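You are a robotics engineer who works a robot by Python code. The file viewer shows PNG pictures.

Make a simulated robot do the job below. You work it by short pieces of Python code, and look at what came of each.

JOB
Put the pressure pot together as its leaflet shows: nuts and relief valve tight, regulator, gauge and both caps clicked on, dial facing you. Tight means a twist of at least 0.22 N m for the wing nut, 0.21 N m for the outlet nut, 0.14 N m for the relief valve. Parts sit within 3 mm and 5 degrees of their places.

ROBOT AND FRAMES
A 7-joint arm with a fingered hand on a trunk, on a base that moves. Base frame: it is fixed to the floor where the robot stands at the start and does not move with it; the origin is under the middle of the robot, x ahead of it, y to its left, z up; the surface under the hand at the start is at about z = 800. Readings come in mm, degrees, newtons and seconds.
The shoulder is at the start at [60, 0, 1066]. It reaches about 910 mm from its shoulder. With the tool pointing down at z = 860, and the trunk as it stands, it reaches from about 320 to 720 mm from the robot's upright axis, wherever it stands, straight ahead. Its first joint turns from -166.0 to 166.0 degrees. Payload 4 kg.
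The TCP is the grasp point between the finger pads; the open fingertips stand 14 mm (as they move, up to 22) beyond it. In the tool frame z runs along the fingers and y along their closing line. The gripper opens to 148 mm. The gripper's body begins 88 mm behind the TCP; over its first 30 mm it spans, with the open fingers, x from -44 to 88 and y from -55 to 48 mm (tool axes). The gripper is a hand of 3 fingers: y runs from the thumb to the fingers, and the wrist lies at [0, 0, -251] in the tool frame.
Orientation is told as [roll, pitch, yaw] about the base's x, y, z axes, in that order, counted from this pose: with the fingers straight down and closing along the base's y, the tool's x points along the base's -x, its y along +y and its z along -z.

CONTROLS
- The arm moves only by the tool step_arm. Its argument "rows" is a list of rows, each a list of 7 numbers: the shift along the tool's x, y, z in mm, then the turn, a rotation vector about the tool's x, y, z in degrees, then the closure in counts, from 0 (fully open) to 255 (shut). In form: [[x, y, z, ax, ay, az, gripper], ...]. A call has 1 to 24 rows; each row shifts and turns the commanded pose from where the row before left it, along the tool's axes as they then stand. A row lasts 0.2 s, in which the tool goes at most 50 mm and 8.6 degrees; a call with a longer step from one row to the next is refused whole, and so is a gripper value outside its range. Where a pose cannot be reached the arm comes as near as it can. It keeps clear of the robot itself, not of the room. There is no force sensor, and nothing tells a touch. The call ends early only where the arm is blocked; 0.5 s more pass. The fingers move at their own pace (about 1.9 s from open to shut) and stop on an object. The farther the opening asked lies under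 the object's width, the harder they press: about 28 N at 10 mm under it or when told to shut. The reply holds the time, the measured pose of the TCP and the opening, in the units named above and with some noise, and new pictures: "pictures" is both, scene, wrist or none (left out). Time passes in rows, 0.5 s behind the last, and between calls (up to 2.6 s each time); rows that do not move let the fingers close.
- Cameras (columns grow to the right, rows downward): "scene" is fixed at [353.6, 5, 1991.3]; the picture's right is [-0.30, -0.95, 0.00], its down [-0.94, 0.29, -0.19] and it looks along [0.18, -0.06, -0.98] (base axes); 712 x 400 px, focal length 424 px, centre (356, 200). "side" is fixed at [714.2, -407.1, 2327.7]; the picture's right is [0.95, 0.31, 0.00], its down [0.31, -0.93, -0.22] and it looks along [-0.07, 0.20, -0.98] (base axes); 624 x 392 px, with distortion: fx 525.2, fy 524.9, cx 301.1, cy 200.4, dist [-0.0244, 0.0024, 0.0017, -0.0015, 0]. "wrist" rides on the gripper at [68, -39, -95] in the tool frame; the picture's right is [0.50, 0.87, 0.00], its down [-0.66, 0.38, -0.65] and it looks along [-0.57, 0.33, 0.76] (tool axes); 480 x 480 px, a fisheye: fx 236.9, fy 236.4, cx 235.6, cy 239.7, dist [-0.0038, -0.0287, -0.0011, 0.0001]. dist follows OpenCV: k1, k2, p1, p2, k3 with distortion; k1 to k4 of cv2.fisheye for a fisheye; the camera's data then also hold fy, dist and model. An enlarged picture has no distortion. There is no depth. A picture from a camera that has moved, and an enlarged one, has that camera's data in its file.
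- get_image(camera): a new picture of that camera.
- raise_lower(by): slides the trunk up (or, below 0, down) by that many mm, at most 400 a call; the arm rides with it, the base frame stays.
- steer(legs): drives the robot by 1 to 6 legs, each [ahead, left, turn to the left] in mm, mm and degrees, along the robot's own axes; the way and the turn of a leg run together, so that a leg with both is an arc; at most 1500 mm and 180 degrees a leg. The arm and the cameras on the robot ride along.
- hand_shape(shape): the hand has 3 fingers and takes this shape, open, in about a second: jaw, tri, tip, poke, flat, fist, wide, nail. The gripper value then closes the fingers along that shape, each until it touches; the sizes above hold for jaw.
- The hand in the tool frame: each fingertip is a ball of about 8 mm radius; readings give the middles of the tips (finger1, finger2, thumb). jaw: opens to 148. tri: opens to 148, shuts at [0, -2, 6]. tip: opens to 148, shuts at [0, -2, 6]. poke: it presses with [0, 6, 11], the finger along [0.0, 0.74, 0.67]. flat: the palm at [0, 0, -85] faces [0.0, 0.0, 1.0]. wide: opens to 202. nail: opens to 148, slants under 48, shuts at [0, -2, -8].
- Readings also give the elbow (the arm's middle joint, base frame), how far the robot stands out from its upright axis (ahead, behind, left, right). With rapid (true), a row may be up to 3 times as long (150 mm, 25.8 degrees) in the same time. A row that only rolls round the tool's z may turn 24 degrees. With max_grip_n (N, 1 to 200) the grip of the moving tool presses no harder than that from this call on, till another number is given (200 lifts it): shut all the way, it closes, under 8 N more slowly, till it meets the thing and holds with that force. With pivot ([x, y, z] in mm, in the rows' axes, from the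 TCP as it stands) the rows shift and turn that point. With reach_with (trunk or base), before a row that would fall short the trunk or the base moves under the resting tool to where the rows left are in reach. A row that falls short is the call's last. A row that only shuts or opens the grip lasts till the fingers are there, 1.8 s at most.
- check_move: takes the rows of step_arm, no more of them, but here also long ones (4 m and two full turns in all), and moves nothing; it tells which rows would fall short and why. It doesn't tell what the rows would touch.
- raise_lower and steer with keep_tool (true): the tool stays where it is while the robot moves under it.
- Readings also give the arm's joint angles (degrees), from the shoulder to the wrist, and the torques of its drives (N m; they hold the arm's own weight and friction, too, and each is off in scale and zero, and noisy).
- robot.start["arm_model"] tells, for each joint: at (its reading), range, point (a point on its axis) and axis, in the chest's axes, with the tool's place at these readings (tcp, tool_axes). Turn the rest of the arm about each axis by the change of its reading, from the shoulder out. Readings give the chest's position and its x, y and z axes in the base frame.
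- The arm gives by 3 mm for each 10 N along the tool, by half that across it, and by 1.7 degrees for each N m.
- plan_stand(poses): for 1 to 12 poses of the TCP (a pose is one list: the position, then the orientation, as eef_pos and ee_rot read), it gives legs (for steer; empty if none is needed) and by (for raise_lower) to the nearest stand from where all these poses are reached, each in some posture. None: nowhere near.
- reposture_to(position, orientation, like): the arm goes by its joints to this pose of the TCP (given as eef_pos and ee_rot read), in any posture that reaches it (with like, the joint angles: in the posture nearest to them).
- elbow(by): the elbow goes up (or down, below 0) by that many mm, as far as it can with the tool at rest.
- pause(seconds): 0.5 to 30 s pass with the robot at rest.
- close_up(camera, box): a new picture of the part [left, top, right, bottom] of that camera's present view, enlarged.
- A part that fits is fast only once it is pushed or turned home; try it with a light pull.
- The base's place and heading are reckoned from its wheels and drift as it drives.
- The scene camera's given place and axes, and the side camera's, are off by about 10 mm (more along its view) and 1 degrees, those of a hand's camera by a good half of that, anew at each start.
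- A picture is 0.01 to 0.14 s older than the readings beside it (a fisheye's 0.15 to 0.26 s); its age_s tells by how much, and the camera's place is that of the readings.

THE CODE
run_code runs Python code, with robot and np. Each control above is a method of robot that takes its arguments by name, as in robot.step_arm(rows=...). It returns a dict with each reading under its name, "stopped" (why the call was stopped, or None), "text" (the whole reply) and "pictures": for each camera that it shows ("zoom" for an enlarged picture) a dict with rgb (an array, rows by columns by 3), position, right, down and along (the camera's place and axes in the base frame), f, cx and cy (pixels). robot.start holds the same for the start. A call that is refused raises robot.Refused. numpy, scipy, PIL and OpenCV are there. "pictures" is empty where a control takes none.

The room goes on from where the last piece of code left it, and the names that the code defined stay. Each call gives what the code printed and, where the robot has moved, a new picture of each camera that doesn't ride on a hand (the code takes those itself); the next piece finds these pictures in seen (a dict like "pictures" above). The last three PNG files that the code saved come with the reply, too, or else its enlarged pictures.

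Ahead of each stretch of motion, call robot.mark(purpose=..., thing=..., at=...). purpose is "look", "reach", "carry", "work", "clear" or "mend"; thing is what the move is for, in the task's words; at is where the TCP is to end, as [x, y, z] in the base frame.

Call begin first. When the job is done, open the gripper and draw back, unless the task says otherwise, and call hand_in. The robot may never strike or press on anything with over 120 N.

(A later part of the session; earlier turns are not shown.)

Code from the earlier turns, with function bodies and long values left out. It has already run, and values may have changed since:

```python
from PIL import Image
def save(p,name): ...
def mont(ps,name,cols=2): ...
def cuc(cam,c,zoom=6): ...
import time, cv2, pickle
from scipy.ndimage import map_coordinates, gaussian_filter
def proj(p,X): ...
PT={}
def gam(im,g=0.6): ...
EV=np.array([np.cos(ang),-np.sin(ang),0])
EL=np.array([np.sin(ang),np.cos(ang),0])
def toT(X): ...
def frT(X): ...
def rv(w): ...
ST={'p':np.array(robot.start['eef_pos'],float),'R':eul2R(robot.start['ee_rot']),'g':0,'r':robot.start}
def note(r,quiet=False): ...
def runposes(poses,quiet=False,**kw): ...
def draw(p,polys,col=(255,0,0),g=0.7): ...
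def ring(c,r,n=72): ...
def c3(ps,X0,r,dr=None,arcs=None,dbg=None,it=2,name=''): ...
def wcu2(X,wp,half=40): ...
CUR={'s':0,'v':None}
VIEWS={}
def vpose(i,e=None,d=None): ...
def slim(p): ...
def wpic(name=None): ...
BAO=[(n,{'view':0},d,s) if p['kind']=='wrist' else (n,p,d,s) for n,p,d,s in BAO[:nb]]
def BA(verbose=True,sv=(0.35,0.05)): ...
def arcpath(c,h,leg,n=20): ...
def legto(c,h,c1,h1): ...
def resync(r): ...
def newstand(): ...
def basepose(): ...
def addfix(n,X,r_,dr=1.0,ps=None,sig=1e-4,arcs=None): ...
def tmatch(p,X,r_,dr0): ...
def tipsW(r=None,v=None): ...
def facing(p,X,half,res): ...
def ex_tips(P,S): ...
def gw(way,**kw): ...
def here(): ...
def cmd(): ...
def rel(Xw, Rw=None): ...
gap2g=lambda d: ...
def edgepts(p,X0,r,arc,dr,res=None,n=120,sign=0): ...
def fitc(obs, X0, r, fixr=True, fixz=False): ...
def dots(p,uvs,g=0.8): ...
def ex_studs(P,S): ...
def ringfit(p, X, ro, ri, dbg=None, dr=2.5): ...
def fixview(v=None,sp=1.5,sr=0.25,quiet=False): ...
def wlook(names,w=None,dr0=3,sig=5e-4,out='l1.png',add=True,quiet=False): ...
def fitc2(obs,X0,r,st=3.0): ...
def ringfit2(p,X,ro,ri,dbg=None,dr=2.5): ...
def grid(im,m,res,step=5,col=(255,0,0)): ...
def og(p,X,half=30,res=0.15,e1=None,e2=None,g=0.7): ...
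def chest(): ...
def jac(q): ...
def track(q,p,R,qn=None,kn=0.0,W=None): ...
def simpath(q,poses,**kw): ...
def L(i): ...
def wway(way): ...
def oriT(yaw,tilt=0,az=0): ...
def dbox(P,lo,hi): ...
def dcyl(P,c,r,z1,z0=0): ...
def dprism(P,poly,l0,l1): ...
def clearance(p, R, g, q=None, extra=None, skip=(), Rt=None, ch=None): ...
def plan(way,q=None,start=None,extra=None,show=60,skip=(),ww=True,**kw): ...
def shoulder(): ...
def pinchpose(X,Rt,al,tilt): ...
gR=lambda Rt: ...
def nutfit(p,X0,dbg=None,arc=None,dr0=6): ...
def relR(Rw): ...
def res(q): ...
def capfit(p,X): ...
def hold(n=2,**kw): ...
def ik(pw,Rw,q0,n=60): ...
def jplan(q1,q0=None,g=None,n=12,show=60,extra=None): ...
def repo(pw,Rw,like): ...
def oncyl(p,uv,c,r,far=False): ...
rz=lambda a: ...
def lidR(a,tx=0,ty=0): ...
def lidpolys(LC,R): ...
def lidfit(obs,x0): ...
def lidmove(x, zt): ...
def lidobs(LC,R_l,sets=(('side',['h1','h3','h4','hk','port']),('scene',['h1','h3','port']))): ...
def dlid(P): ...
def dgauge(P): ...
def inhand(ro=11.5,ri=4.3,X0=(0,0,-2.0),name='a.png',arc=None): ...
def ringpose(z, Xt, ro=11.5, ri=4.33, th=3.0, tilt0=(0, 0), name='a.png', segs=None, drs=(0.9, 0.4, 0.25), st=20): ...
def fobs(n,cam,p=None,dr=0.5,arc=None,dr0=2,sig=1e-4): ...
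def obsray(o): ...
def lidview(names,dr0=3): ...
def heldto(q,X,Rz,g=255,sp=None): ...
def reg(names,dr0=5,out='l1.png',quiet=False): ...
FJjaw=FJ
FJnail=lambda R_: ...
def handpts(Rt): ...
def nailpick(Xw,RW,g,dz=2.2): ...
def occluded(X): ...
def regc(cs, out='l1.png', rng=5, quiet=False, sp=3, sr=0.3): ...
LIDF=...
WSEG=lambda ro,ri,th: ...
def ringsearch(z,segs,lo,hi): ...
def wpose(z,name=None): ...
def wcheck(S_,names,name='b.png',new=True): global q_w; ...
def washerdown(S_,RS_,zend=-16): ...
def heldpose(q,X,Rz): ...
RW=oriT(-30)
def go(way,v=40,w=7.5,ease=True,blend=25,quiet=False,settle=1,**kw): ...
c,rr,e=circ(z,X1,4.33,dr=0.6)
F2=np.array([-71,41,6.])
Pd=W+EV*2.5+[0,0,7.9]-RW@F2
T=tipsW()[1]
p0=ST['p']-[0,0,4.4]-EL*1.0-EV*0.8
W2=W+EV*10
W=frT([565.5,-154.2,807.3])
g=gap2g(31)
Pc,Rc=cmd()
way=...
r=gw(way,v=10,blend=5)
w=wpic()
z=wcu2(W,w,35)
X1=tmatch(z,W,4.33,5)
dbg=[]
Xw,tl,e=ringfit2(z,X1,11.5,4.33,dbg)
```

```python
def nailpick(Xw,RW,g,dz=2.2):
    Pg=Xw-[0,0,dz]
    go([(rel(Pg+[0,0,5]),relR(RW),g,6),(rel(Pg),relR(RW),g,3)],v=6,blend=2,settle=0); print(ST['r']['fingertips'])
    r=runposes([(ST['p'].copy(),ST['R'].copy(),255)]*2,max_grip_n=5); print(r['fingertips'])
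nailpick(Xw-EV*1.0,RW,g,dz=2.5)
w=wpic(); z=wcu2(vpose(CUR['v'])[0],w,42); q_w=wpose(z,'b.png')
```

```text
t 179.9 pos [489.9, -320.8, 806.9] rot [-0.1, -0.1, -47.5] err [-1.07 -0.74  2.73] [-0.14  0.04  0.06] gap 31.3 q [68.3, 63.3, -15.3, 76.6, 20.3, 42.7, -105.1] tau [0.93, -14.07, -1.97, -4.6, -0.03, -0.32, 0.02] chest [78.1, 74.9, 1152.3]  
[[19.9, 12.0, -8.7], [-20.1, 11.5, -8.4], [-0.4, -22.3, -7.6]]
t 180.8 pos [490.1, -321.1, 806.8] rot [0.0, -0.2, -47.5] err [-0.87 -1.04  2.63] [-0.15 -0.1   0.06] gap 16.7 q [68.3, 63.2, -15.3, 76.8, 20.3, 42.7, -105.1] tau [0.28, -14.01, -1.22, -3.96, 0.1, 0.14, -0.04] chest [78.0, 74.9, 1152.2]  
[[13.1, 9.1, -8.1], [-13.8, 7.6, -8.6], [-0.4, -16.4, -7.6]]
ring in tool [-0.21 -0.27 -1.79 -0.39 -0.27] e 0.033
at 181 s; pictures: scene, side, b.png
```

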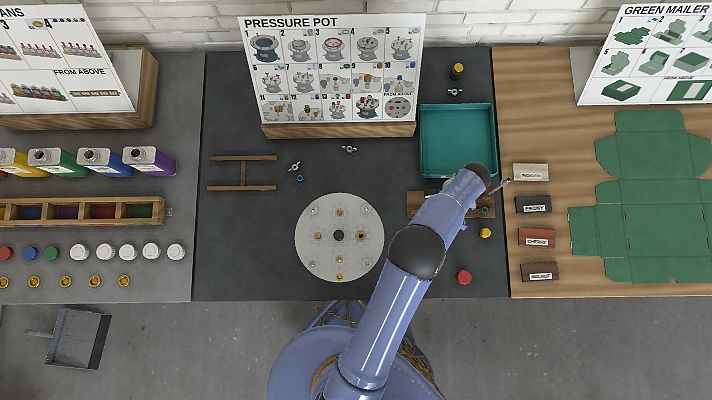

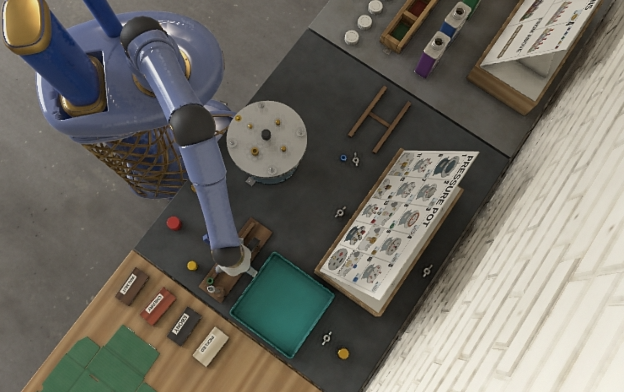

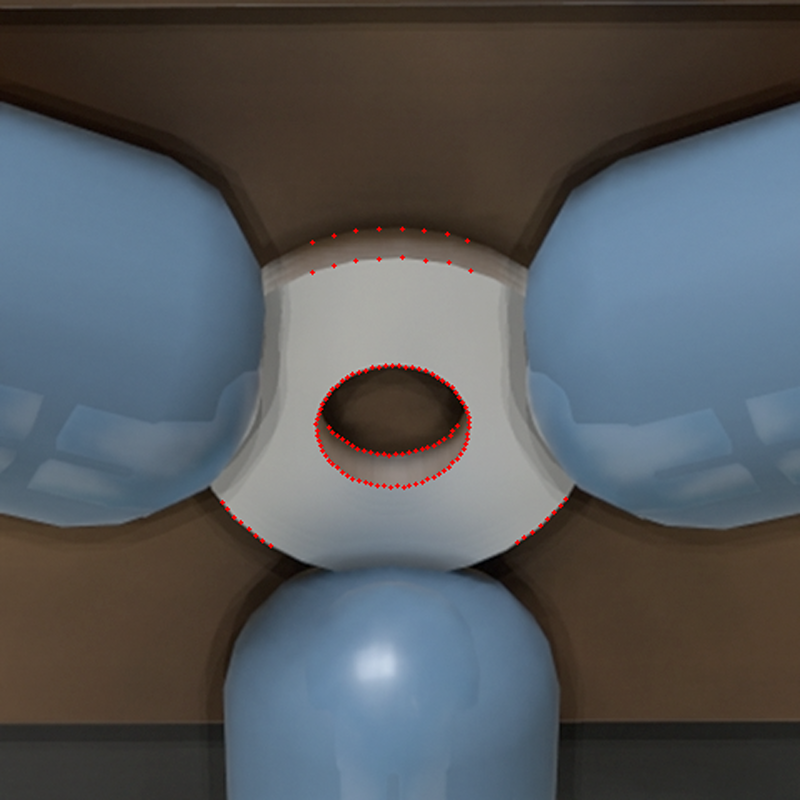

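```python
RS_=oriT(5); S_=PT['sFL']; Pc,Rc=cmd()
robot.mark(purpose='carry',thing='washer',at=[float(v) for v in S_-[0,0,20]])
r=gw([(Pc+[0,0,26],Rc,255,8)],v=8); print(r['fingertips'])
if r['finger_gap']>13:
    w=wpic(); z=wcu2(vpose(CUR['v'])[0],w,42); q_w=wpose(z,'c.png'); KT=0.9
    Ph,Rh=heldpose(q_w,S_+[0,0,14],RS_)
    way=[(Pc+[0,0,80]-EV*5,Rc,255,25),(frT([520,-90,985]),Rc,255),(frT([460,40,1030]),oriT(-15),255),(Ph+[0,0,30],Rh,255),(Ph,Rh,255,12)]
    plan(way,v=40,show=25)
    r=gw(way,v=40); print(r['fingertips'])
    LIDF['wBL']=(PT['sBL']-[0,0,21.2],11.5,[70,290])
    d=wcheck(S_,['P','Po','sBL','sFR','rim','Y'])
```

```text
t 182.2 pos [490.7, -321.0, 829.7] rot [0.0, -0.1, -47.5] err [-0.27 -0.94 -0.47] [-0.07 -0.03  0.06] gap 18.0 q [68.0, 60.4, -15.7, 77.8, 19.6, 44.5, -104.7] tau [0.39, -15.91, -2.18, -5.98, -0.01, 0.12, -0.04] chest [78.3, 74.7, 1152.1]  
[[14.1, 7.4, -9.4], [-14.5, 8.4, -8.4], [0.3, -16.3, -9.5]]
ring in tool [-0.26 -0.77 -1.53  0.07  1.8 ] e 0.035
rows 18 q end [ 18.   5. -11. 138.   1.  35. -80.] qmin [  18.    1.  -23.   79.   -0.   35. -105.] qmax [ 68.  59. -11. 138.  20.  50. -79.] {'gauge': (13.8, 'f1link', 0), 'studs': (12.7, 'thtip', 17)}
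t 186.4 pos [426.2, 98.0, 999.0] rot [0.3, -1.5, -12.3] err [-0.85 -0.45  1.01] [ 0.26  0.07 -0.02] gap 18.1 q [24.6, 4.6, -4.3, 138.0, 0.5, 35.8, -79.0] tau [0.17, -6.3, -0.08, -5.22, 0.0, -0.05, -0.01] chest [78.3, 74.8, 1151.8]  
[[14.1, 7.4, -9.4], [-14.5, 8.4, -8.4], [0.3, -16.3, -9.5]]
view err [ 0.16  1.78 -0.33 -0.13  0.25 -0.21] actual-cmd [-0.7   1.33  0.68] [(5.53, 47, -0.01, 0.07), (9.45, 29, -0.06, 0.1), (3.0, 47, 0.02, 0.09), (3.0, 47, -0.04, 0.11), (110, 104, 0.06, 0.41), (9.55, 47, 0.02, 0.15)]
ring in tool [-0.88 -0.65 -1.07 -0.81  2.07] e 0.038
washer - stud [-0.06  1.3  14.24]
at 186 s; pictures: scene, side, c.png, l1.png, b.png
```

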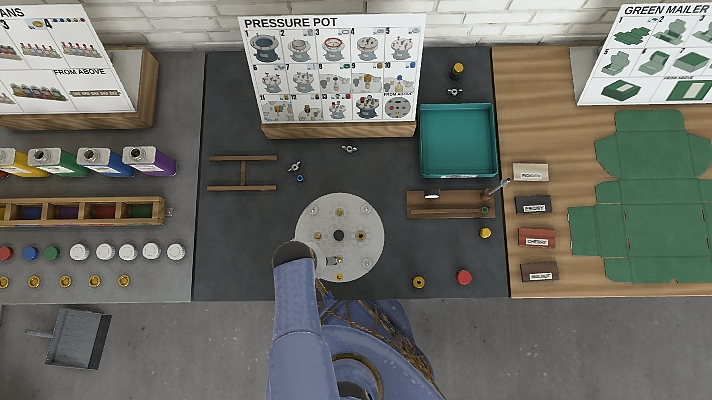

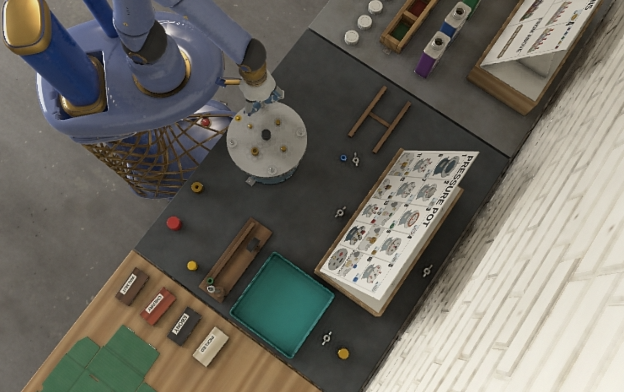

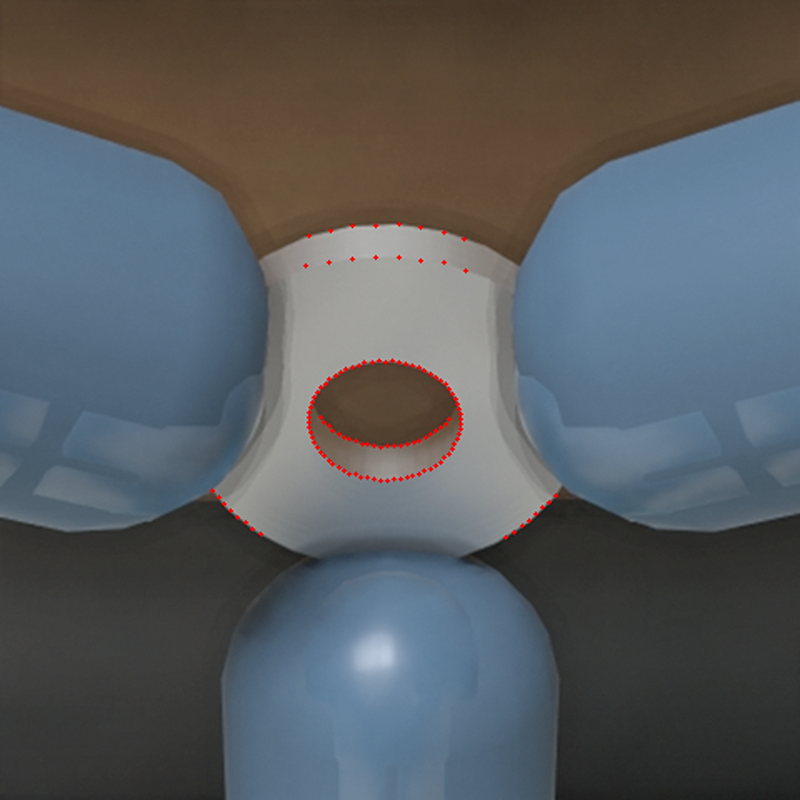

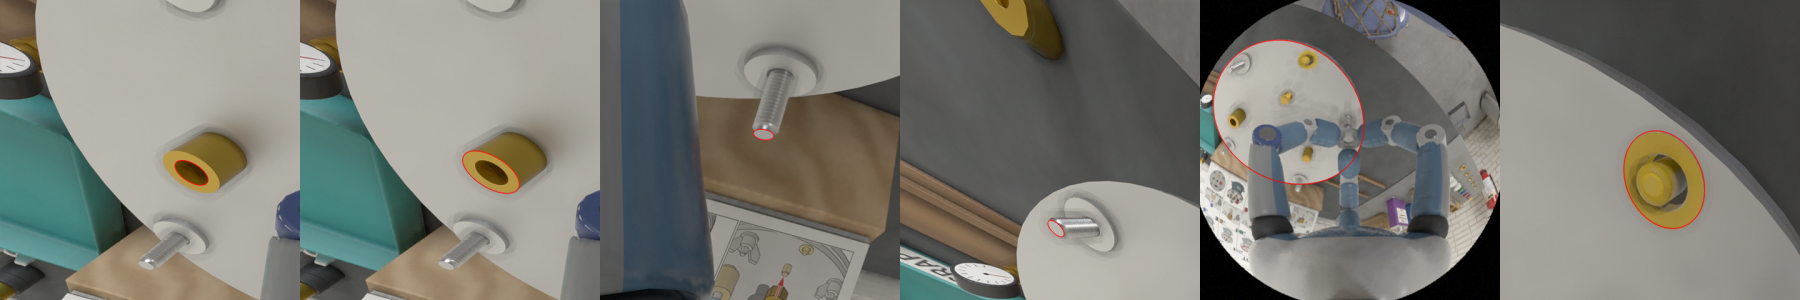

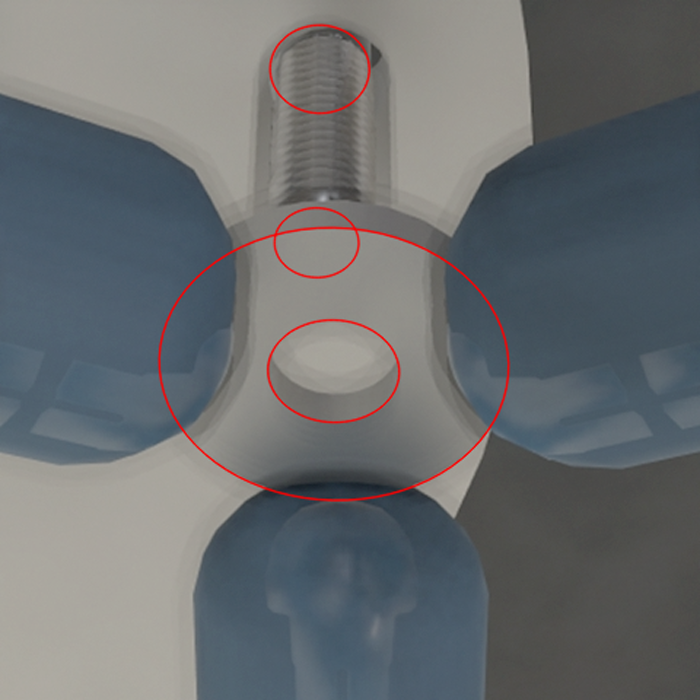

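```python
go([heldto(q_w,S_+[0,0,8],RS_,sp=5),heldto(q_w,S_+[0,0,3.5],RS_,sp=3)],v=4,blend=1)
d=wcheck(S_,['P','Po','sBL','sFR','rim','Y'])
```

```text
t 187.7 pos [426.9, 97.9, 987.5] rot [-0.8, -2.1, -12.3] err [-0.21  0.77  0.27] [ 0.01  0.1  -0.27] gap 18.0 q [24.0, 5.9, -4.3, 139.1, -1.2, 33.1, -77.1] tau [0.2, -6.33, -0.19, -4.88, -0.02, -0.07, 0.01] chest [78.3, 74.8, 1151.8]  
view err [-0.87  0.7   0.11 -0.11 -0.06 -0.14] actual-cmd [-1.08  1.48  0.39] [(5.53, 47, -0.01, 0.06), (9.45, 29, -0.03, 0.08), (3.0, 47, 0.02, 0.08), (3.0, 47, -0.03, 0.1), (110, 103, 0.19, 0.42), (9.55, 47, 0.01, 0.12)]
ring in tool [-0.48 -1.35 -1.45 -2.69  1.64] e 0.044
washer - stud [-0.94 -0.44  3.58]
at 188 s; pictures: scene, side, l1.png, b.png
```

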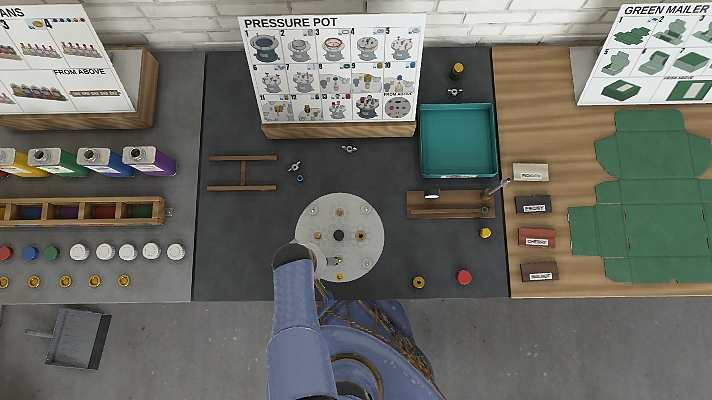

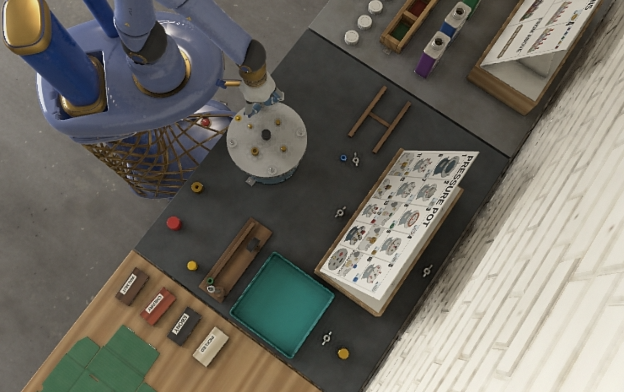

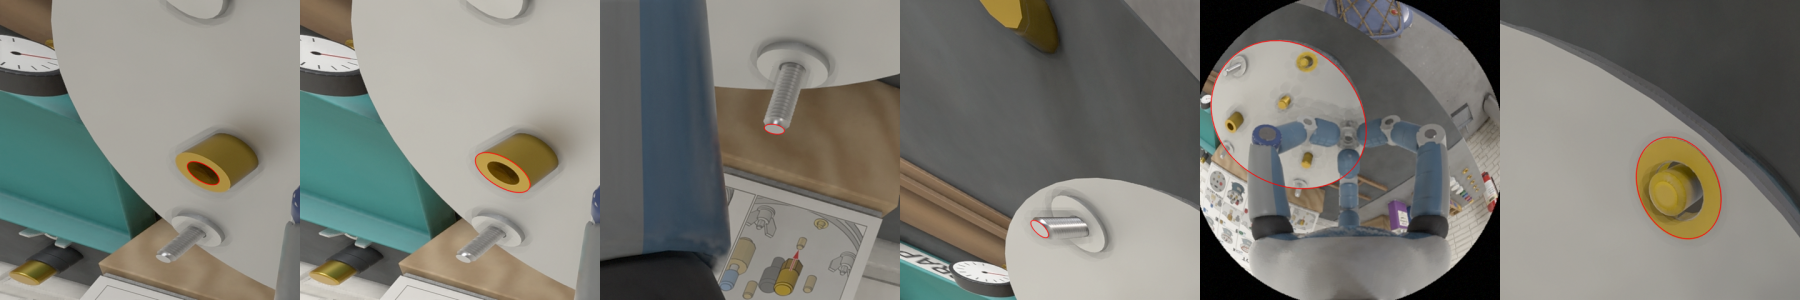

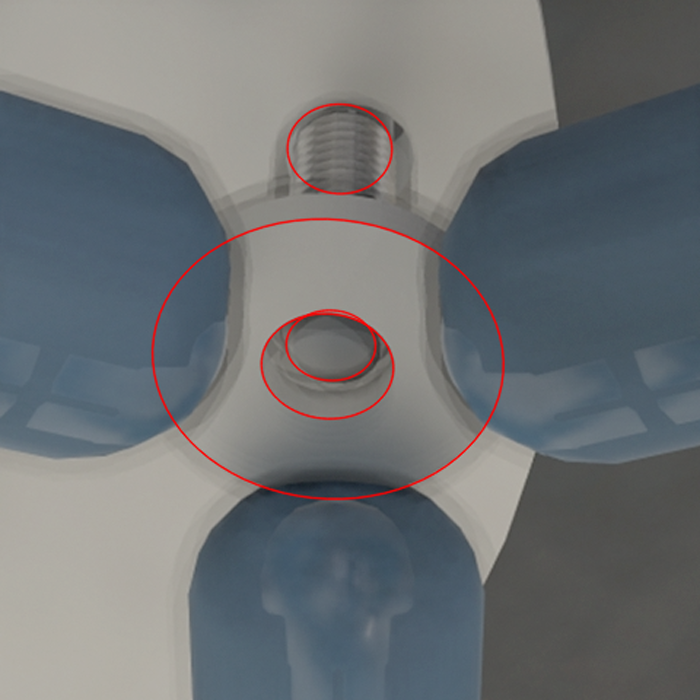

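```python
p0=ST['p']+[0.6,0.3,0]
go([(p0-[0,0,1],None,255,1.5),(p0-[0,0,5],None,255,3),(p0-[0,0,20.5],None,255,6)],v=6,blend=1)
w=wpic(); z=wcu2(vpose(CUR['v'])[0],w,45); Image.fromarray(cv2.resize(gam(z['rgb'],.8),(600,600),interpolation=cv2.INTER_CUBIC)).save('b.png')
# look at the near wing nuts meanwhile
N1=[cuc(c,proj(dict(seen[c]),PT['n1'])[0],6) for c in ('scene','side')]; X2=frT([655,285,810]); N2=[cuc(c,proj(dict(seen[c]),X2)[0],6) for c in ('scene','side')]
mont([og(p,PT['n1'],45,0.2) for p in N1]+[og(p,X2,45,0.2) for p in N2],'a.png',4)
```

```text
t 189.2 pos [426.3, 96.6, 967.7] rot [-0.7, -2.1, -12.3] err [-1.41 -0.83  0.97] [ 0.11  0.08 -0.26] gap 17.8 q [24.1, 9.3, -4.2, 140.0, -0.8, 28.8, -77.3] tau [0.26, -7.47, -0.24, -4.29, -0.07, 0.0, -0.01] chest [78.3, 74.8, 1151.8]
at 189 s; pictures: scene, side, b.png, a.png
```

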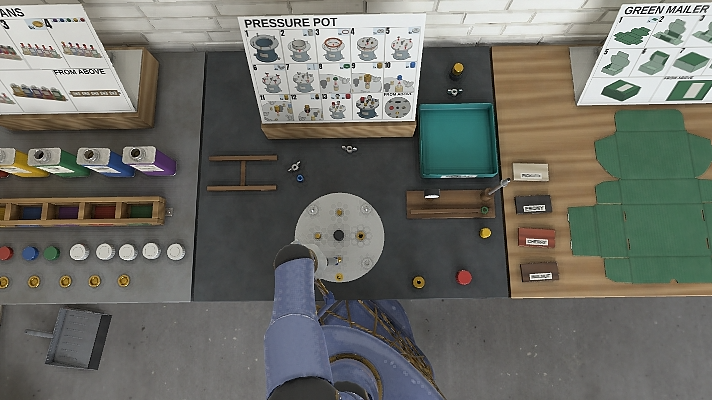

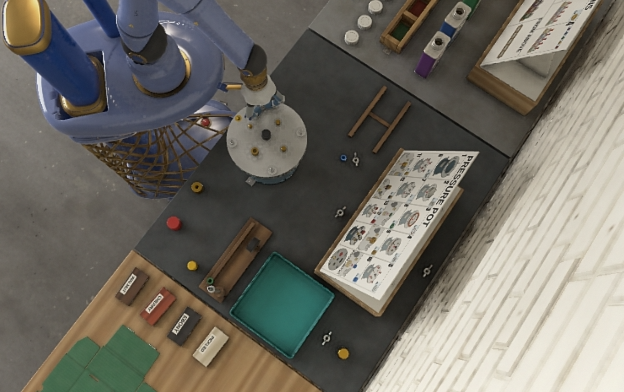

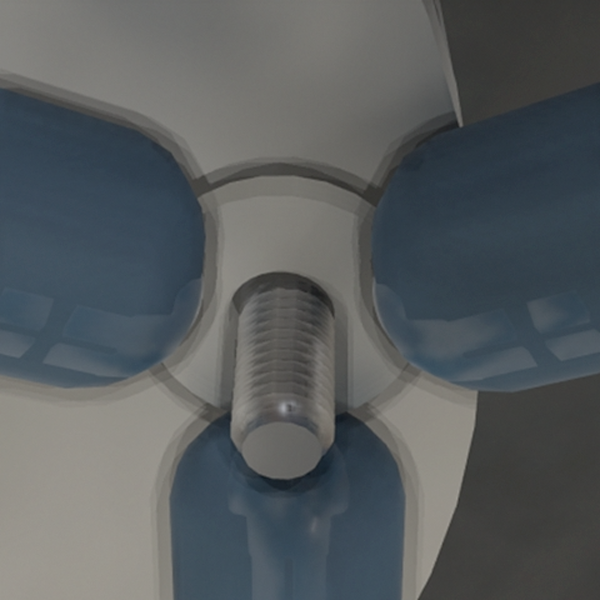

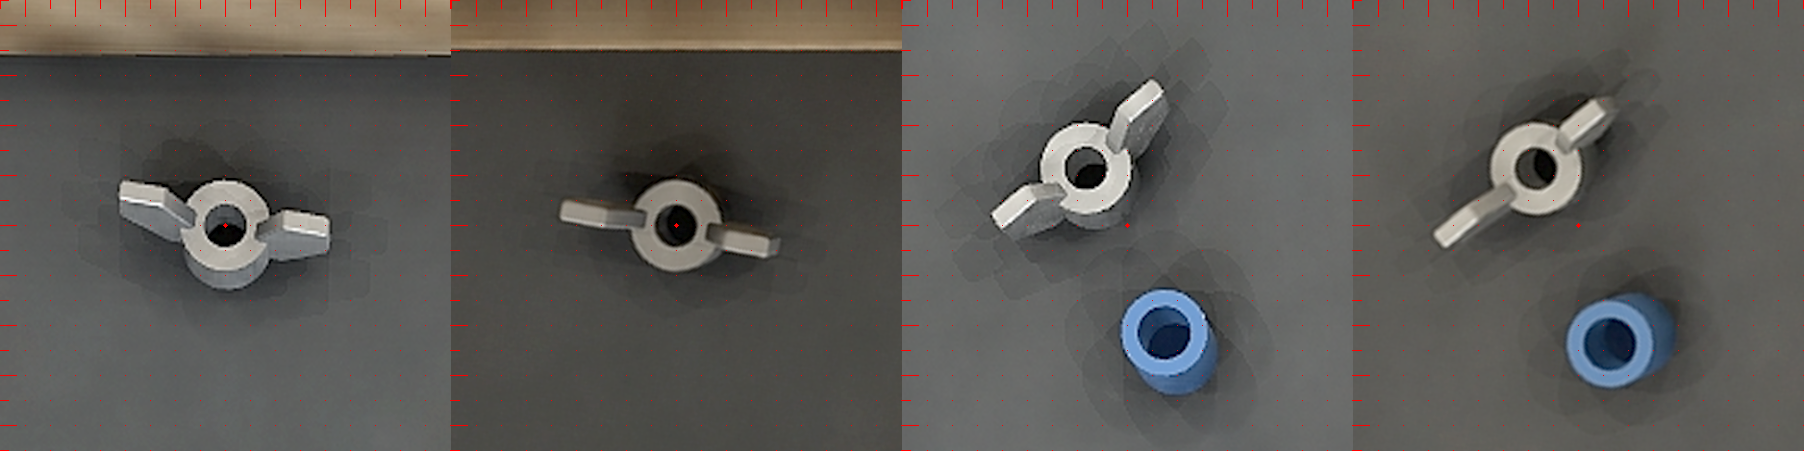

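```python
robot.mark(purpose='clear',thing='washer',at=[float(v) for v in S_+[0,0,25]])
r=runposes([(ST['p'].copy(),ST['R'].copy(),gap2g(35))]); print(r['fingertips'])
BAO[:]=[o for o in BAO if o[0]!='n2']
dbg=[]; PT['n2'],_=c3(N2,frT([666.5,293.5,810]),4.3,dr=0.7,dbg=dbg,name='n2'); PT['bc'],_=c3(N2,frT([630,277,816]),5.2,dr=1.5,dbg=dbg,name='bc',it=3)
print(toT(PT['n1']))
def wingaz(p,X,z=22):
    # azimuth (table) of the wing line from the bright tops of the wings
    best=[]
    for a in np.arange(0,180,0.5):
        u=frT([np.cos(np.radians(a)),np.sin(np.radians(a)),0]); n=np.cross([0,0,1],u); s=np.concatenate([np.linspace(14.5,20,8),-np.linspace(14.5,20,8)]); f=np.asarray(p['rgb']).astype(float).mean(2)
        val=lambda o:map_coordinates(f,proj(p,X+[0,0,z-12]+s[:,None]*u+o*n)[:,::-1].T,order=1).mean()
        best.append((val(0)+val(1)+val(-1)-1.5*(val(3.5)+val(-3.5)),a))
    return max(best)[1]
print([wingaz(p,PT['n2']) for p in N2],[wingaz(p,PT['n1']) for p in N1])
Pc,Rc=cmd(); RN=oriT(13); N=PT['n2']
way=[(Pc+[0,0,45],Rc,gap2g(35),25),(frT([520,280,1015]),RN,gap2g(45)),(frT([640,292,960]),RN,gap2g(70)),(N+[0,0,90],RN,gap2g(100))]
plan(way+[(N+[0,0,90],RN,0)],v=45,show=30); FJ=FJjaw; plan([(N+[0,0,90],RN,0),(N+[0,0,40],RN,gap2g(36)),(N+[0,0,7],RN,gap2g(36))],show=30)
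```

```text
t 190.4 pos [426.3, 96.6, 967.9] rot [-0.7, -2.3, -12.3] err [-1.41 -0.83  1.17] [ 0.07 -0.11 -0.26] gap 33.2 q [24.1, 9.3, -4.2, 140.0, -0.9, 28.8, -77.3] tau [0.22, -6.9, -0.26, -4.76, -0.05, 0.01, -0.02] chest [78.3, 74.8, 1151.8]  
[[21.4, 11.8, -8.4], [-21.9, 12.0, -8.0], [-0.1, -25.2, -9.3]]
n2 [723.02  85.48 810.51] T [666.36 293.3  810.51] r [(np.float64(4.31), np.float64(0.01)), (np.float64(4.28), np.float64(0.0))] miss [0.06 0.06]
bc [685.29  79.71 816.44] T [631.97 276.74 816.44] r [(np.float64(5.31), np.float64(0.0)), (np.float64(5.28), np.float64(0.0))] miss [0.04 0.04]
[719.32 133.9  810.14]
[np.float64(131.5), np.float64(129.0)] [np.float64(81.0), np.float64(81.0)]
rows 11 q end [ 27.  57.  -6.  67.   6.  56. -91.] qmin [ 23.   4.  -6.  67.  -1.  31. -91.] qmax [ 27.  57.  -5. 139.   6.  57. -77.] {'box': (23.8, 'f2tip', 10), 'pot': (17.8, 'f1tip', 0), 'studs': (13.2, 'f1tip', 0)}
rows 11 q end [ 28.  66.  -4.  65.   5.  49. -91.] qmin [ 24.  13.  -4.  65.  -0.  29. -91.] qmax [ 28.  66.  -4. 137.   5.  53. -79.] {'table': (5.2, 'f1tip', 10), 'pot': (-19.1, 'thlink', 2), 'stand': (19.4, 'f2link', 10), 'studs': (6.0, 'f1tip', 0)}
at 190 s; pictures: scene, side
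```

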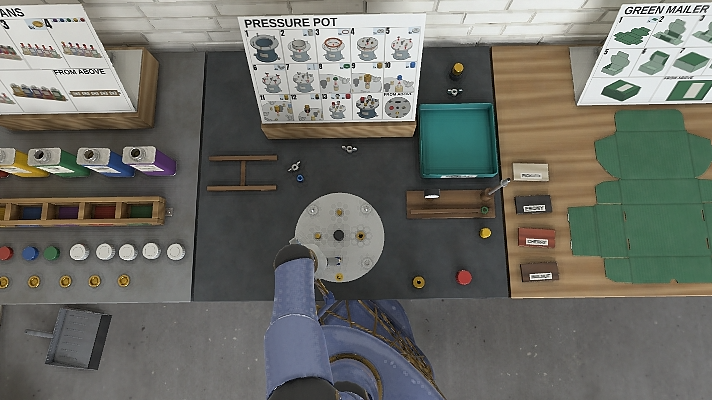

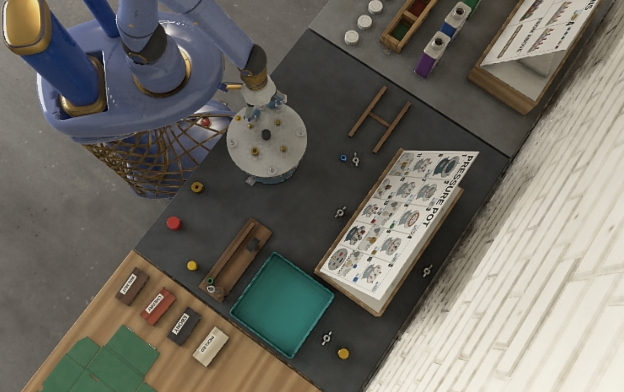

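```python
RN=oriT(10.3); UF2=np.array([-np.cos(np.radians(30)),0.5,0]); NUTT=UF2*2.0   # nut's axis in the tool frame
robot.mark(purpose='reach',thing='wing nut',at=[float(v) for v in N+[0,0,7]])
FJ=FJnail
way=[(Pc+[0,0,45],Rc,gap2g(35),25),(frT([520,280,1020]),RN,gap2g(45)),(frT([640,292,975]),RN,gap2g(70)),(N+[0,0,95],RN,gap2g(100))]
gw(way,v=45,settle=0)
r=robot.hand_shape(shape='jaw'); note(r); ST['g']=0; FJ=FJjaw
Pn=N-RN@NUTT
gw([(Pn+[0,0,75],RN,gap2g(70),6),(Pn+[0,0,55],RN,gap2g(34),6),(Pn+[0,0,32],RN,gap2g(34),8)],v=8,blend=4)
w=wpic(); save(w,'a.png'); print(ST['r']['fingertips'])
regc([(PT['n2'],4.3),(PT['n2'],8.6,[130,230]),(PT['bc'],5.3),(PT['bc'],8.5,[90,270])])
```

```text
t 193.1 pos [719.1, 77.9, 905.4] rot [0.1, 0.2, -7.0] err [-1.68 -1.96 -0.11] [ 0.12  0.19 -0.02] gap 94.5 q [29.5, 56.5, -1.7, 67.4, 2.0, 56.2, -86.7] tau [0.3, -16.68, -0.41, -6.78, -0.02, 0.03, 0.02] chest [78.3, 74.8, 1151.8]  
t 194.0 pos [719.5, 77.9, 905.0] rot [0.1, 0.1, -7.0] err [-1.28 -1.96 -0.51] [ 0.11  0.09 -0.02] gap 144.7 q [29.5, 56.5, -1.7, 67.6, 2.0, 55.9, -86.7] tau [0.3, -16.8, -0.38, -6.7, -0.03, 0.03, -0.01] chest [78.4, 74.8, 1151.8]  
t 196.8 pos [719.1, 78.3, 842.2] rot [0.1, 0.1, -7.0] err [ 0.16 -0.78 -0.31] [ 0.11  0.09 -0.02] gap 35.2 q [29.7, 62.7, -1.3, 67.2, 1.8, 50.1, -86.7] tau [0.31, -17.42, -0.26, -6.16, 0.0, 0.04, -0.02] chest [78.4, 74.8, 1151.8]  
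[[19.7, 12.2, 5.2], [-20.0, 12.4, 4.9], [-0.2, -26.2, 6.4]]
view err [-0.57  0.75 -0.43 -0.04 -0.08 -0.06] actual-cmd [-0.41 -0.03 -0.74] [(4.3, 47, 0.03, 0.04), (8.6, 13, 0.25, 0.25), (5.3, 47, 0.03, 0.03), (8.5, 24, -0.02, 0.03)]
at 197 s; pictures: scene, side, a.png, l1.png
```

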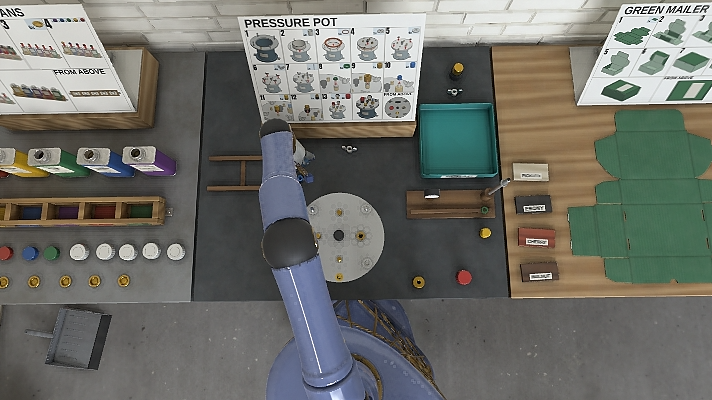

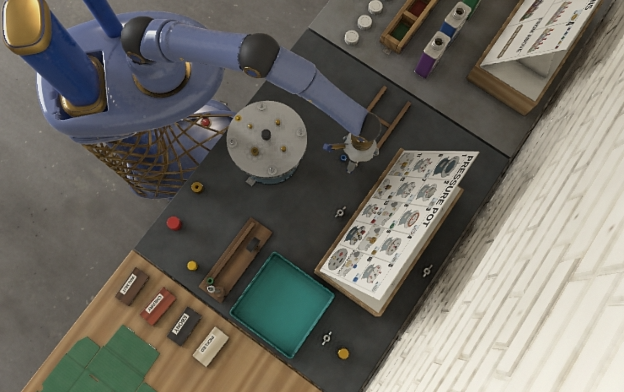

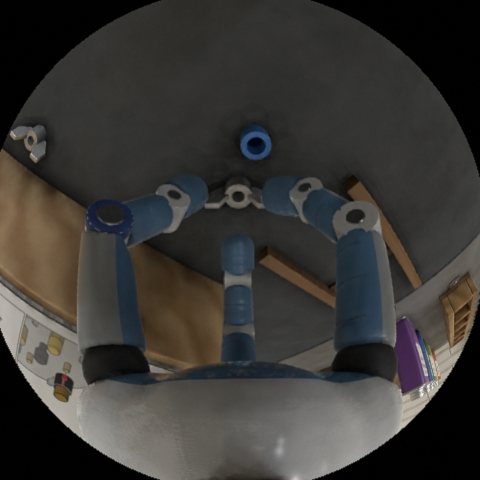

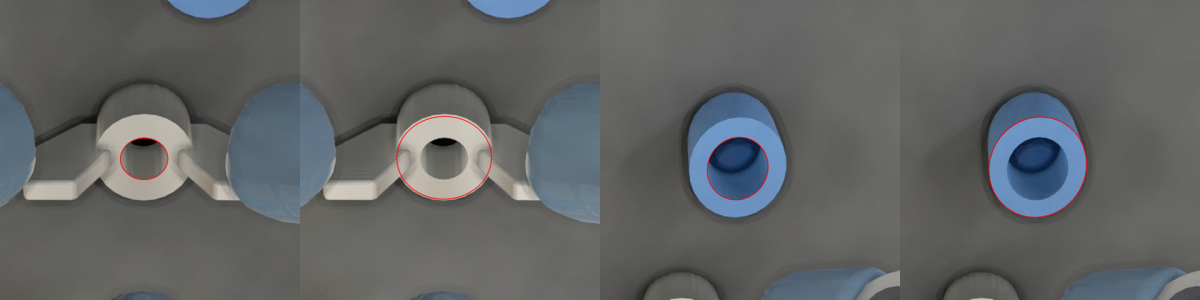

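```python
Pg=Pn+[0,0,6.3]; g=gap2g(34)
go([(rel(Pg+[0,0,8]),relR(RN),g,8),(rel(Pg),relR(RN),g,3)],v=6,blend=2,settle=0)
r=runposes([(ST['p'].copy(),ST['R'].copy(),255)]*2,max_grip_n=10); print(r['fingertips'])
w=wpic(); z=wcu2(vpose(CUR['v'])[0]-[0,0,6],w,50); Image.fromarray(cv2.resize(gam(z['rgb'],.8),(800,800),interpolation=cv2.INTER_CUBIC)).save('b.png')
```

```text
t 198.3 pos [719.2, 77.2, 816.3] rot [0.1, 0.1, -7.0] err [-0.15 -1.91 -1.25] [ 0.18  0.09 -0.11] gap 35.4 q [28.8, 65.8, -3.0, 65.9, 3.9, 48.4, -87.7] tau [0.23, -16.93, -0.55, -6.48, -0.02, 0.02, 0.0] chest [78.4, 74.8, 1152.1]  
t 199.8 pos [719.1, 77.3, 816.3] rot [0.1, 0.1, -7.0] err [-0.25 -1.81 -1.25] [ 0.18  0.09 -0.11] gap 12.9 q [28.7, 65.8, -3.0, 66.0, 3.9, 48.3, -87.7] tau [0.36, -16.9, -0.48, -6.46, -0.05, 0.0, -0.02] chest [78.4, 74.8, 1152.1]  
[[13.1, 6.0, 5.8], [-14.3, 7.4, 5.7], [-0.6, -13.7, 5.9]]
at 200 s; pictures: scene, side, b.png
```

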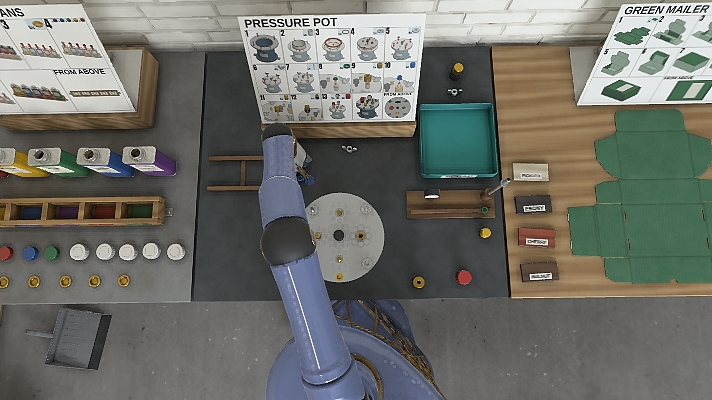

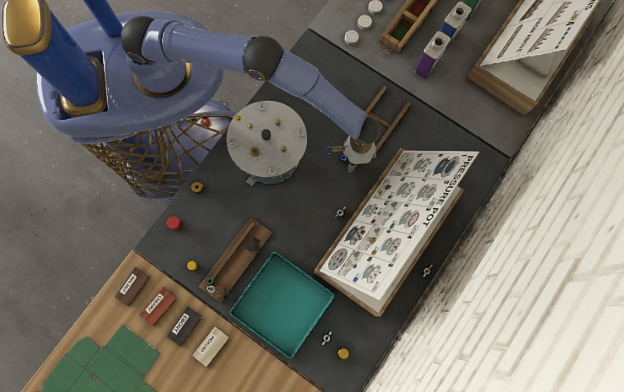

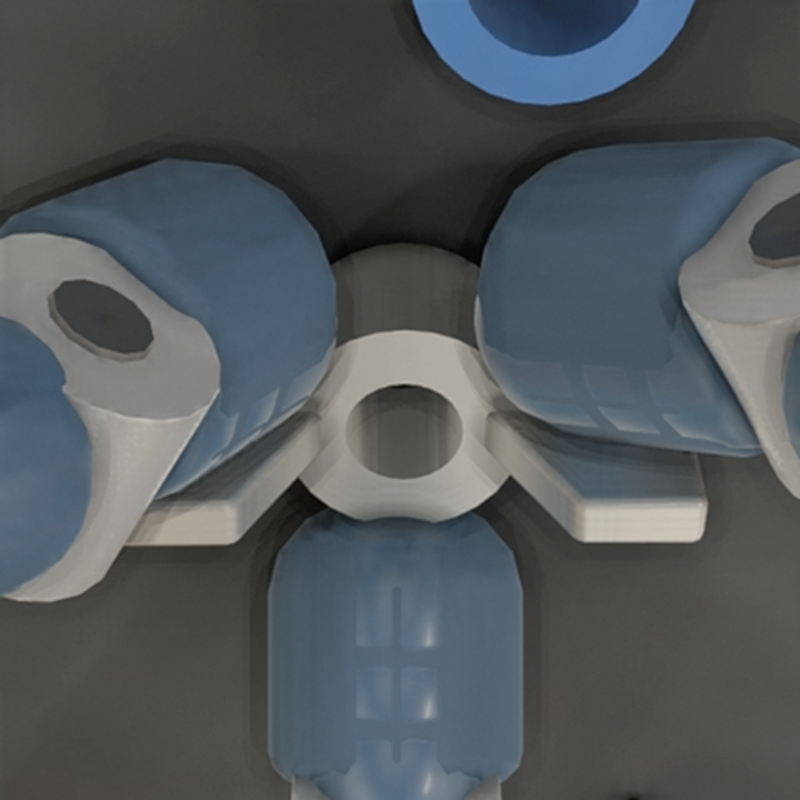

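```python
NSEG=[(4.3,0,0,360),(9,0,-35,35),(9,12,-28,28),(9,0,130,165),(9,0,195,230)]
def npose(z,name=None):
    q0=ringsearch(z,NSEG,[-5,-4,2,-12,-12],[4,5,9,12,12]); return ringpose(z,q0[:3],ro=9,ri=4.3,tilt0=q0[3:],name=name,drs=(0.4,0.25),segs=NSEG)
S_=PT['sFL']; Pc,Rc=cmd()
robot.mark(purpose='carry',thing='wing nut',at=[float(v) for v in S_+[0,0,10]])
r=gw([(Pc+[0,0,30],Rc,255,10)],v=10); print(r['fingertips'])
w=wpic(); z=wcu2(vpose(CUR['v'])[0]-[0,0,8],w,42); q_w=npose(z,'b.png'); KT=1
RS_=oriT(85); Ph,Rh=heldpose(q_w,S_+[0,0,12+12],RS_)
way=[(Pc+[0,0,130]-EV*15,oriT(25),255,35),(frT([570,285,1030]),oriT(45),255),(Ph+[0,0,25],Rh,255),(Ph,Rh,255,10)]
plan(way,v=40,show=30)
```

```text
t 200.9 pos [718.8, 79.6, 847.3] rot [0.2, -0.2, -6.9] err [-0.55  0.49 -0.25] [ 0.24 -0.22 -0.01] gap 13.0 q [28.7, 62.1, -3.0, 67.5, 3.6, 50.3, -87.6] tau [0.3, -17.48, -0.59, -6.8, -0.07, 0.06, 0.03] chest [78.4, 74.8, 1152.1]  
[[12.3, 5.9, 6.2], [-14.3, 7.4, 5.7], [-0.6, -13.7, 5.9]]
ring in tool [-1.85  0.6   6.9   1.58  0.06] e 0.047
rows 15 q end [  34.    4.    5.  134.    0.   43. -160.] qmin [  29.    2.   -3.   68.   -2.   43. -160.] qmax [ 36.  60.   7. 134.   3.  57. -90.] {'studs': (17.1, 'f2tip', 14)}
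at 201 s; pictures: scene, side, b.png
```

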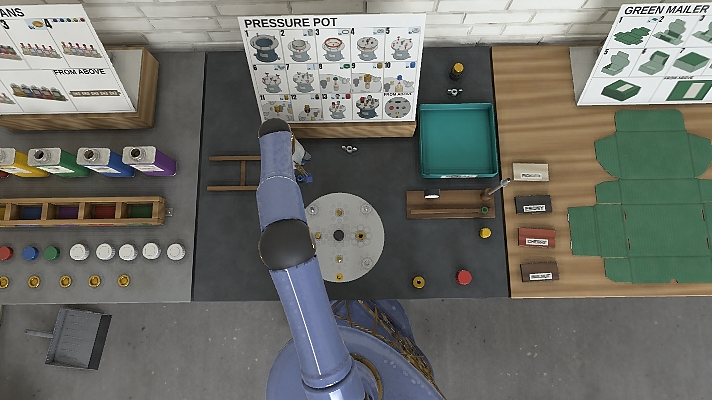

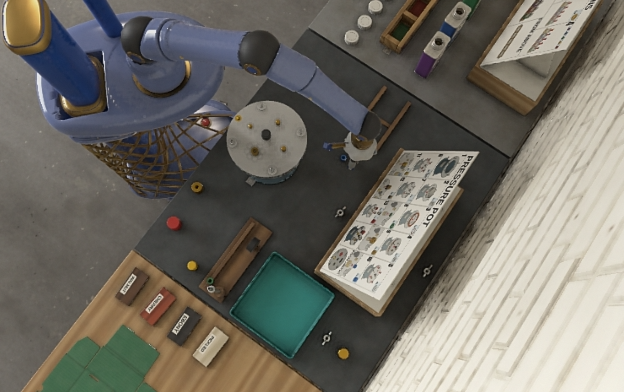

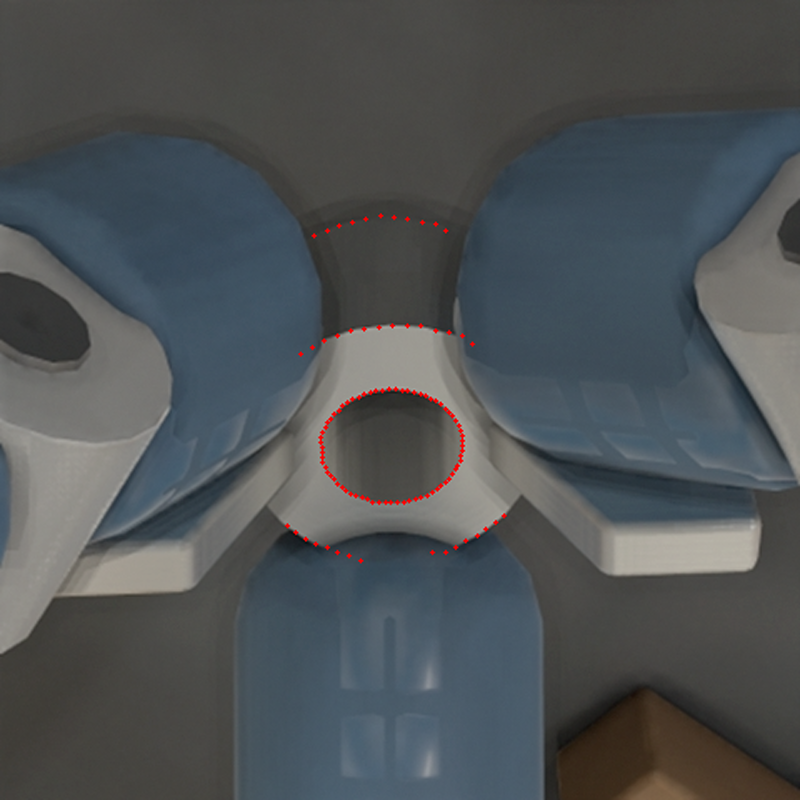

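```python
def ncheck(S_,names,name='b.png',h=12):
    global q_w
    w=wpic(); V=VIEWS[CUR['v']]
    if np.linalg.norm(V['P']-VIEWS[CUR['v']-1]['P'])<60: V['e']=VIEWS[CUR['v']-1]['e'].copy()
    regc([LIDF[n] for n in names],rng=3)
    z=wcu2(vpose(CUR['v'])[0]-[0,0,14],w,48); q_w=npose(z)
    P,R=vpose(CUR['v']); X=P+R@q_w[:3]; Rq=R@rv([q_w[3],q_w[4],0]); Xb=X+Rq[:,2]*h; print('top - stud',X-S_,'bottom - stud',Xb-S_,'axis',np.degrees(Rq[:2,2]))
    rr=[ring([0,0,0],r_)@Rq.T+X for r_ in (4.3,9)]
    Image.fromarray(cv2.resize(draw(z,[ring(S_,3),ring(S_-[0,0,21.2],4),ring(S_-[0,0,21.2],11.5)]+rr),(700,700),interpolation=cv2.INTER_CUBIC)).save(name); return Xb-S_
r=gw(way,v=40); print(r['fingertips'])
d=ncheck(S_,['P','Po','sBL','sFR','sBR','rim','Y'])
```

```text
t 204.4 pos [426.4, 94.1, 1015.2] rot [1.4, -0.3, 67.7] err [-0.73 -1.54 -1.2 ] [ 0.15 -0.25 -0.02] gap 12.1 q [42.4, 3.9, 12.6, 134.7, -0.2, 42.8, -159.4] tau [0.01, -6.52, 0.16, -5.66, 0.0, -0.05, 0.01] chest [78.3, 74.8, 1152.1]  
[[12.3, 6.4, 6.1], [-13.6, 9.1, 6.2], [-0.4, -12.5, 5.8]]
view err [ 0.56  0.58  1.57 -0.09  0.27 -0.07] actual-cmd [-0.17 -0.95  0.37] [(3.0, 47, -0.01, 0.08), (3.0, 47, 0.02, 0.11), (110, 71, -0.17, 0.27), (9.55, 47, 0.02, 0.05)]
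ring in tool [-2.02  1.08  7.03  2.11  0.01] e 0.046
top - stud [-0.55 -0.61 24.25] bottom - stud [-0.44 -0.63 12.25] axis [ 0.5 -0.1]
at 204 s; pictures: scene, side, l1.png, b.png
```

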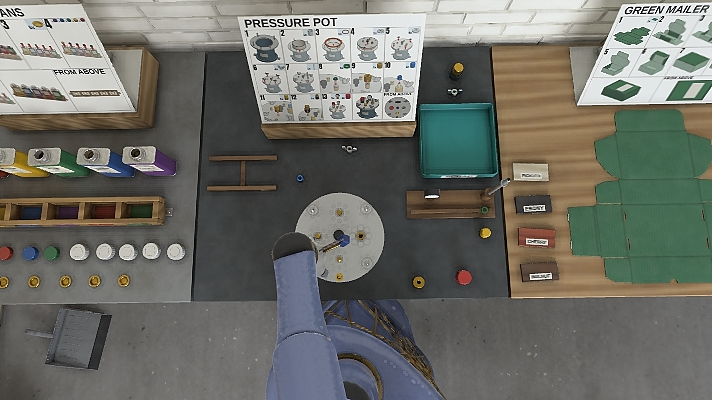

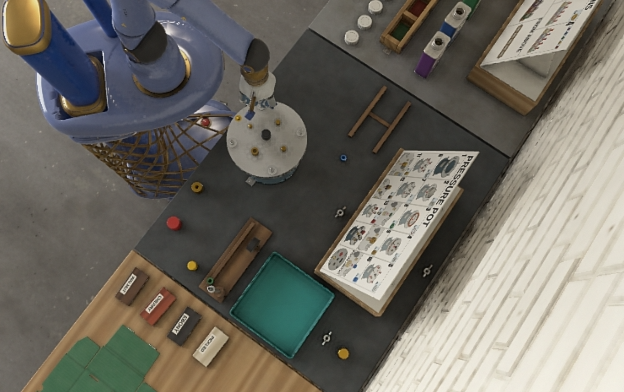

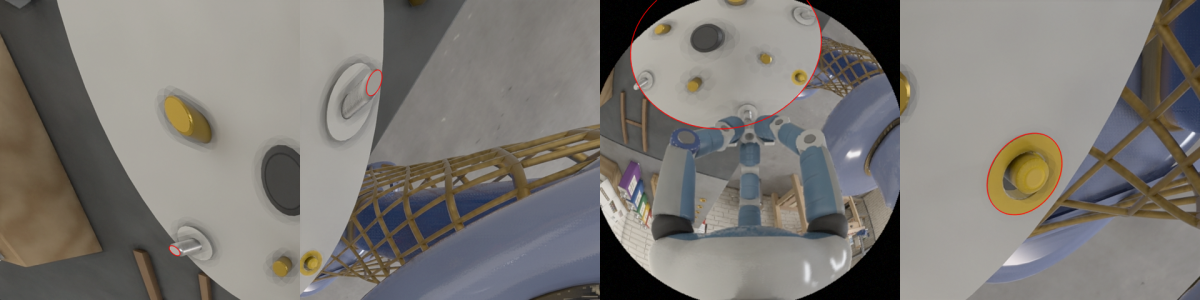

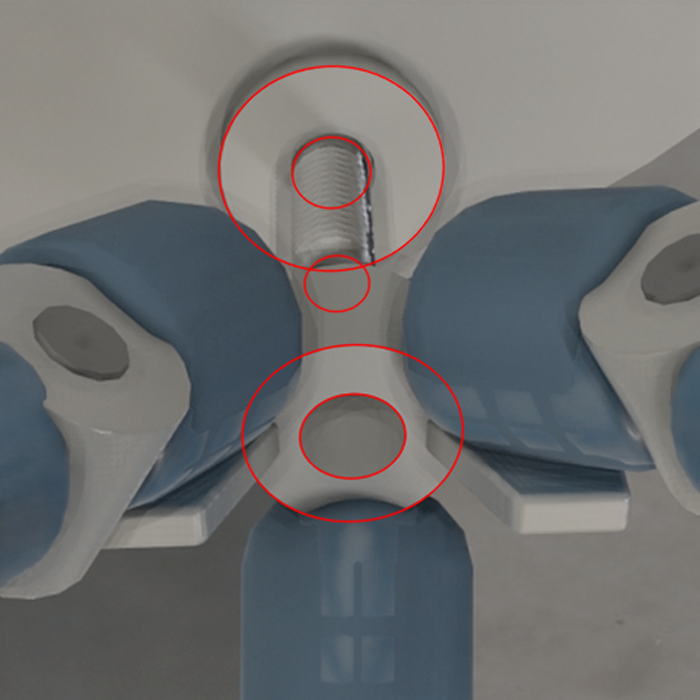

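```python
LIDF['wFL']=(PT['sFL']-[0,0,21.2],11.5,[-70,70])
go([heldto(q_w,S_+[0,0,12+4],RS_,sp=5),heldto(q_w,S_+[0,0,12-3],RS_,sp=2.5)],v=4,blend=1)
d=ncheck(S_,['sBL','sFR','rim','Y','wFL'])
```

```text
t 206.0 pos [427.3, 95.4, 1000.7] rot [2.0, -0.1, 67.6] err [-0.44 -0.84 -0.44] [ 0.1  -0.12 -0.22] gap 12.1 q [42.0, 6.6, 12.6, 135.1, -0.9, 40.3, -158.5] tau [0.13, -6.77, 0.1, -5.41, 0.01, -0.09, 0.0] chest [78.3, 74.8, 1152.1]  
view err [ 0.82  0.68  1.07 -0.01  0.12 -0.06] actual-cmd [ 0.37 -0.16  0.63] [(3.0, 47, -0.01, 0.09), (3.0, 47, -0.02, 0.04), (110, 61, -0.12, 0.24), (9.55, 47, 0.03, 0.05), (11.5, 18, 0.03, 0.04)]
ring in tool [-1.9   1.02  6.88  2.34  0.23] e 0.054
top - stud [0.56 0.68 9.41] bottom - stud [ 0.59  0.62 -2.59] axis [ 0.14 -0.26]
at 206 s; pictures: scene, side, l1.png, b.png
```

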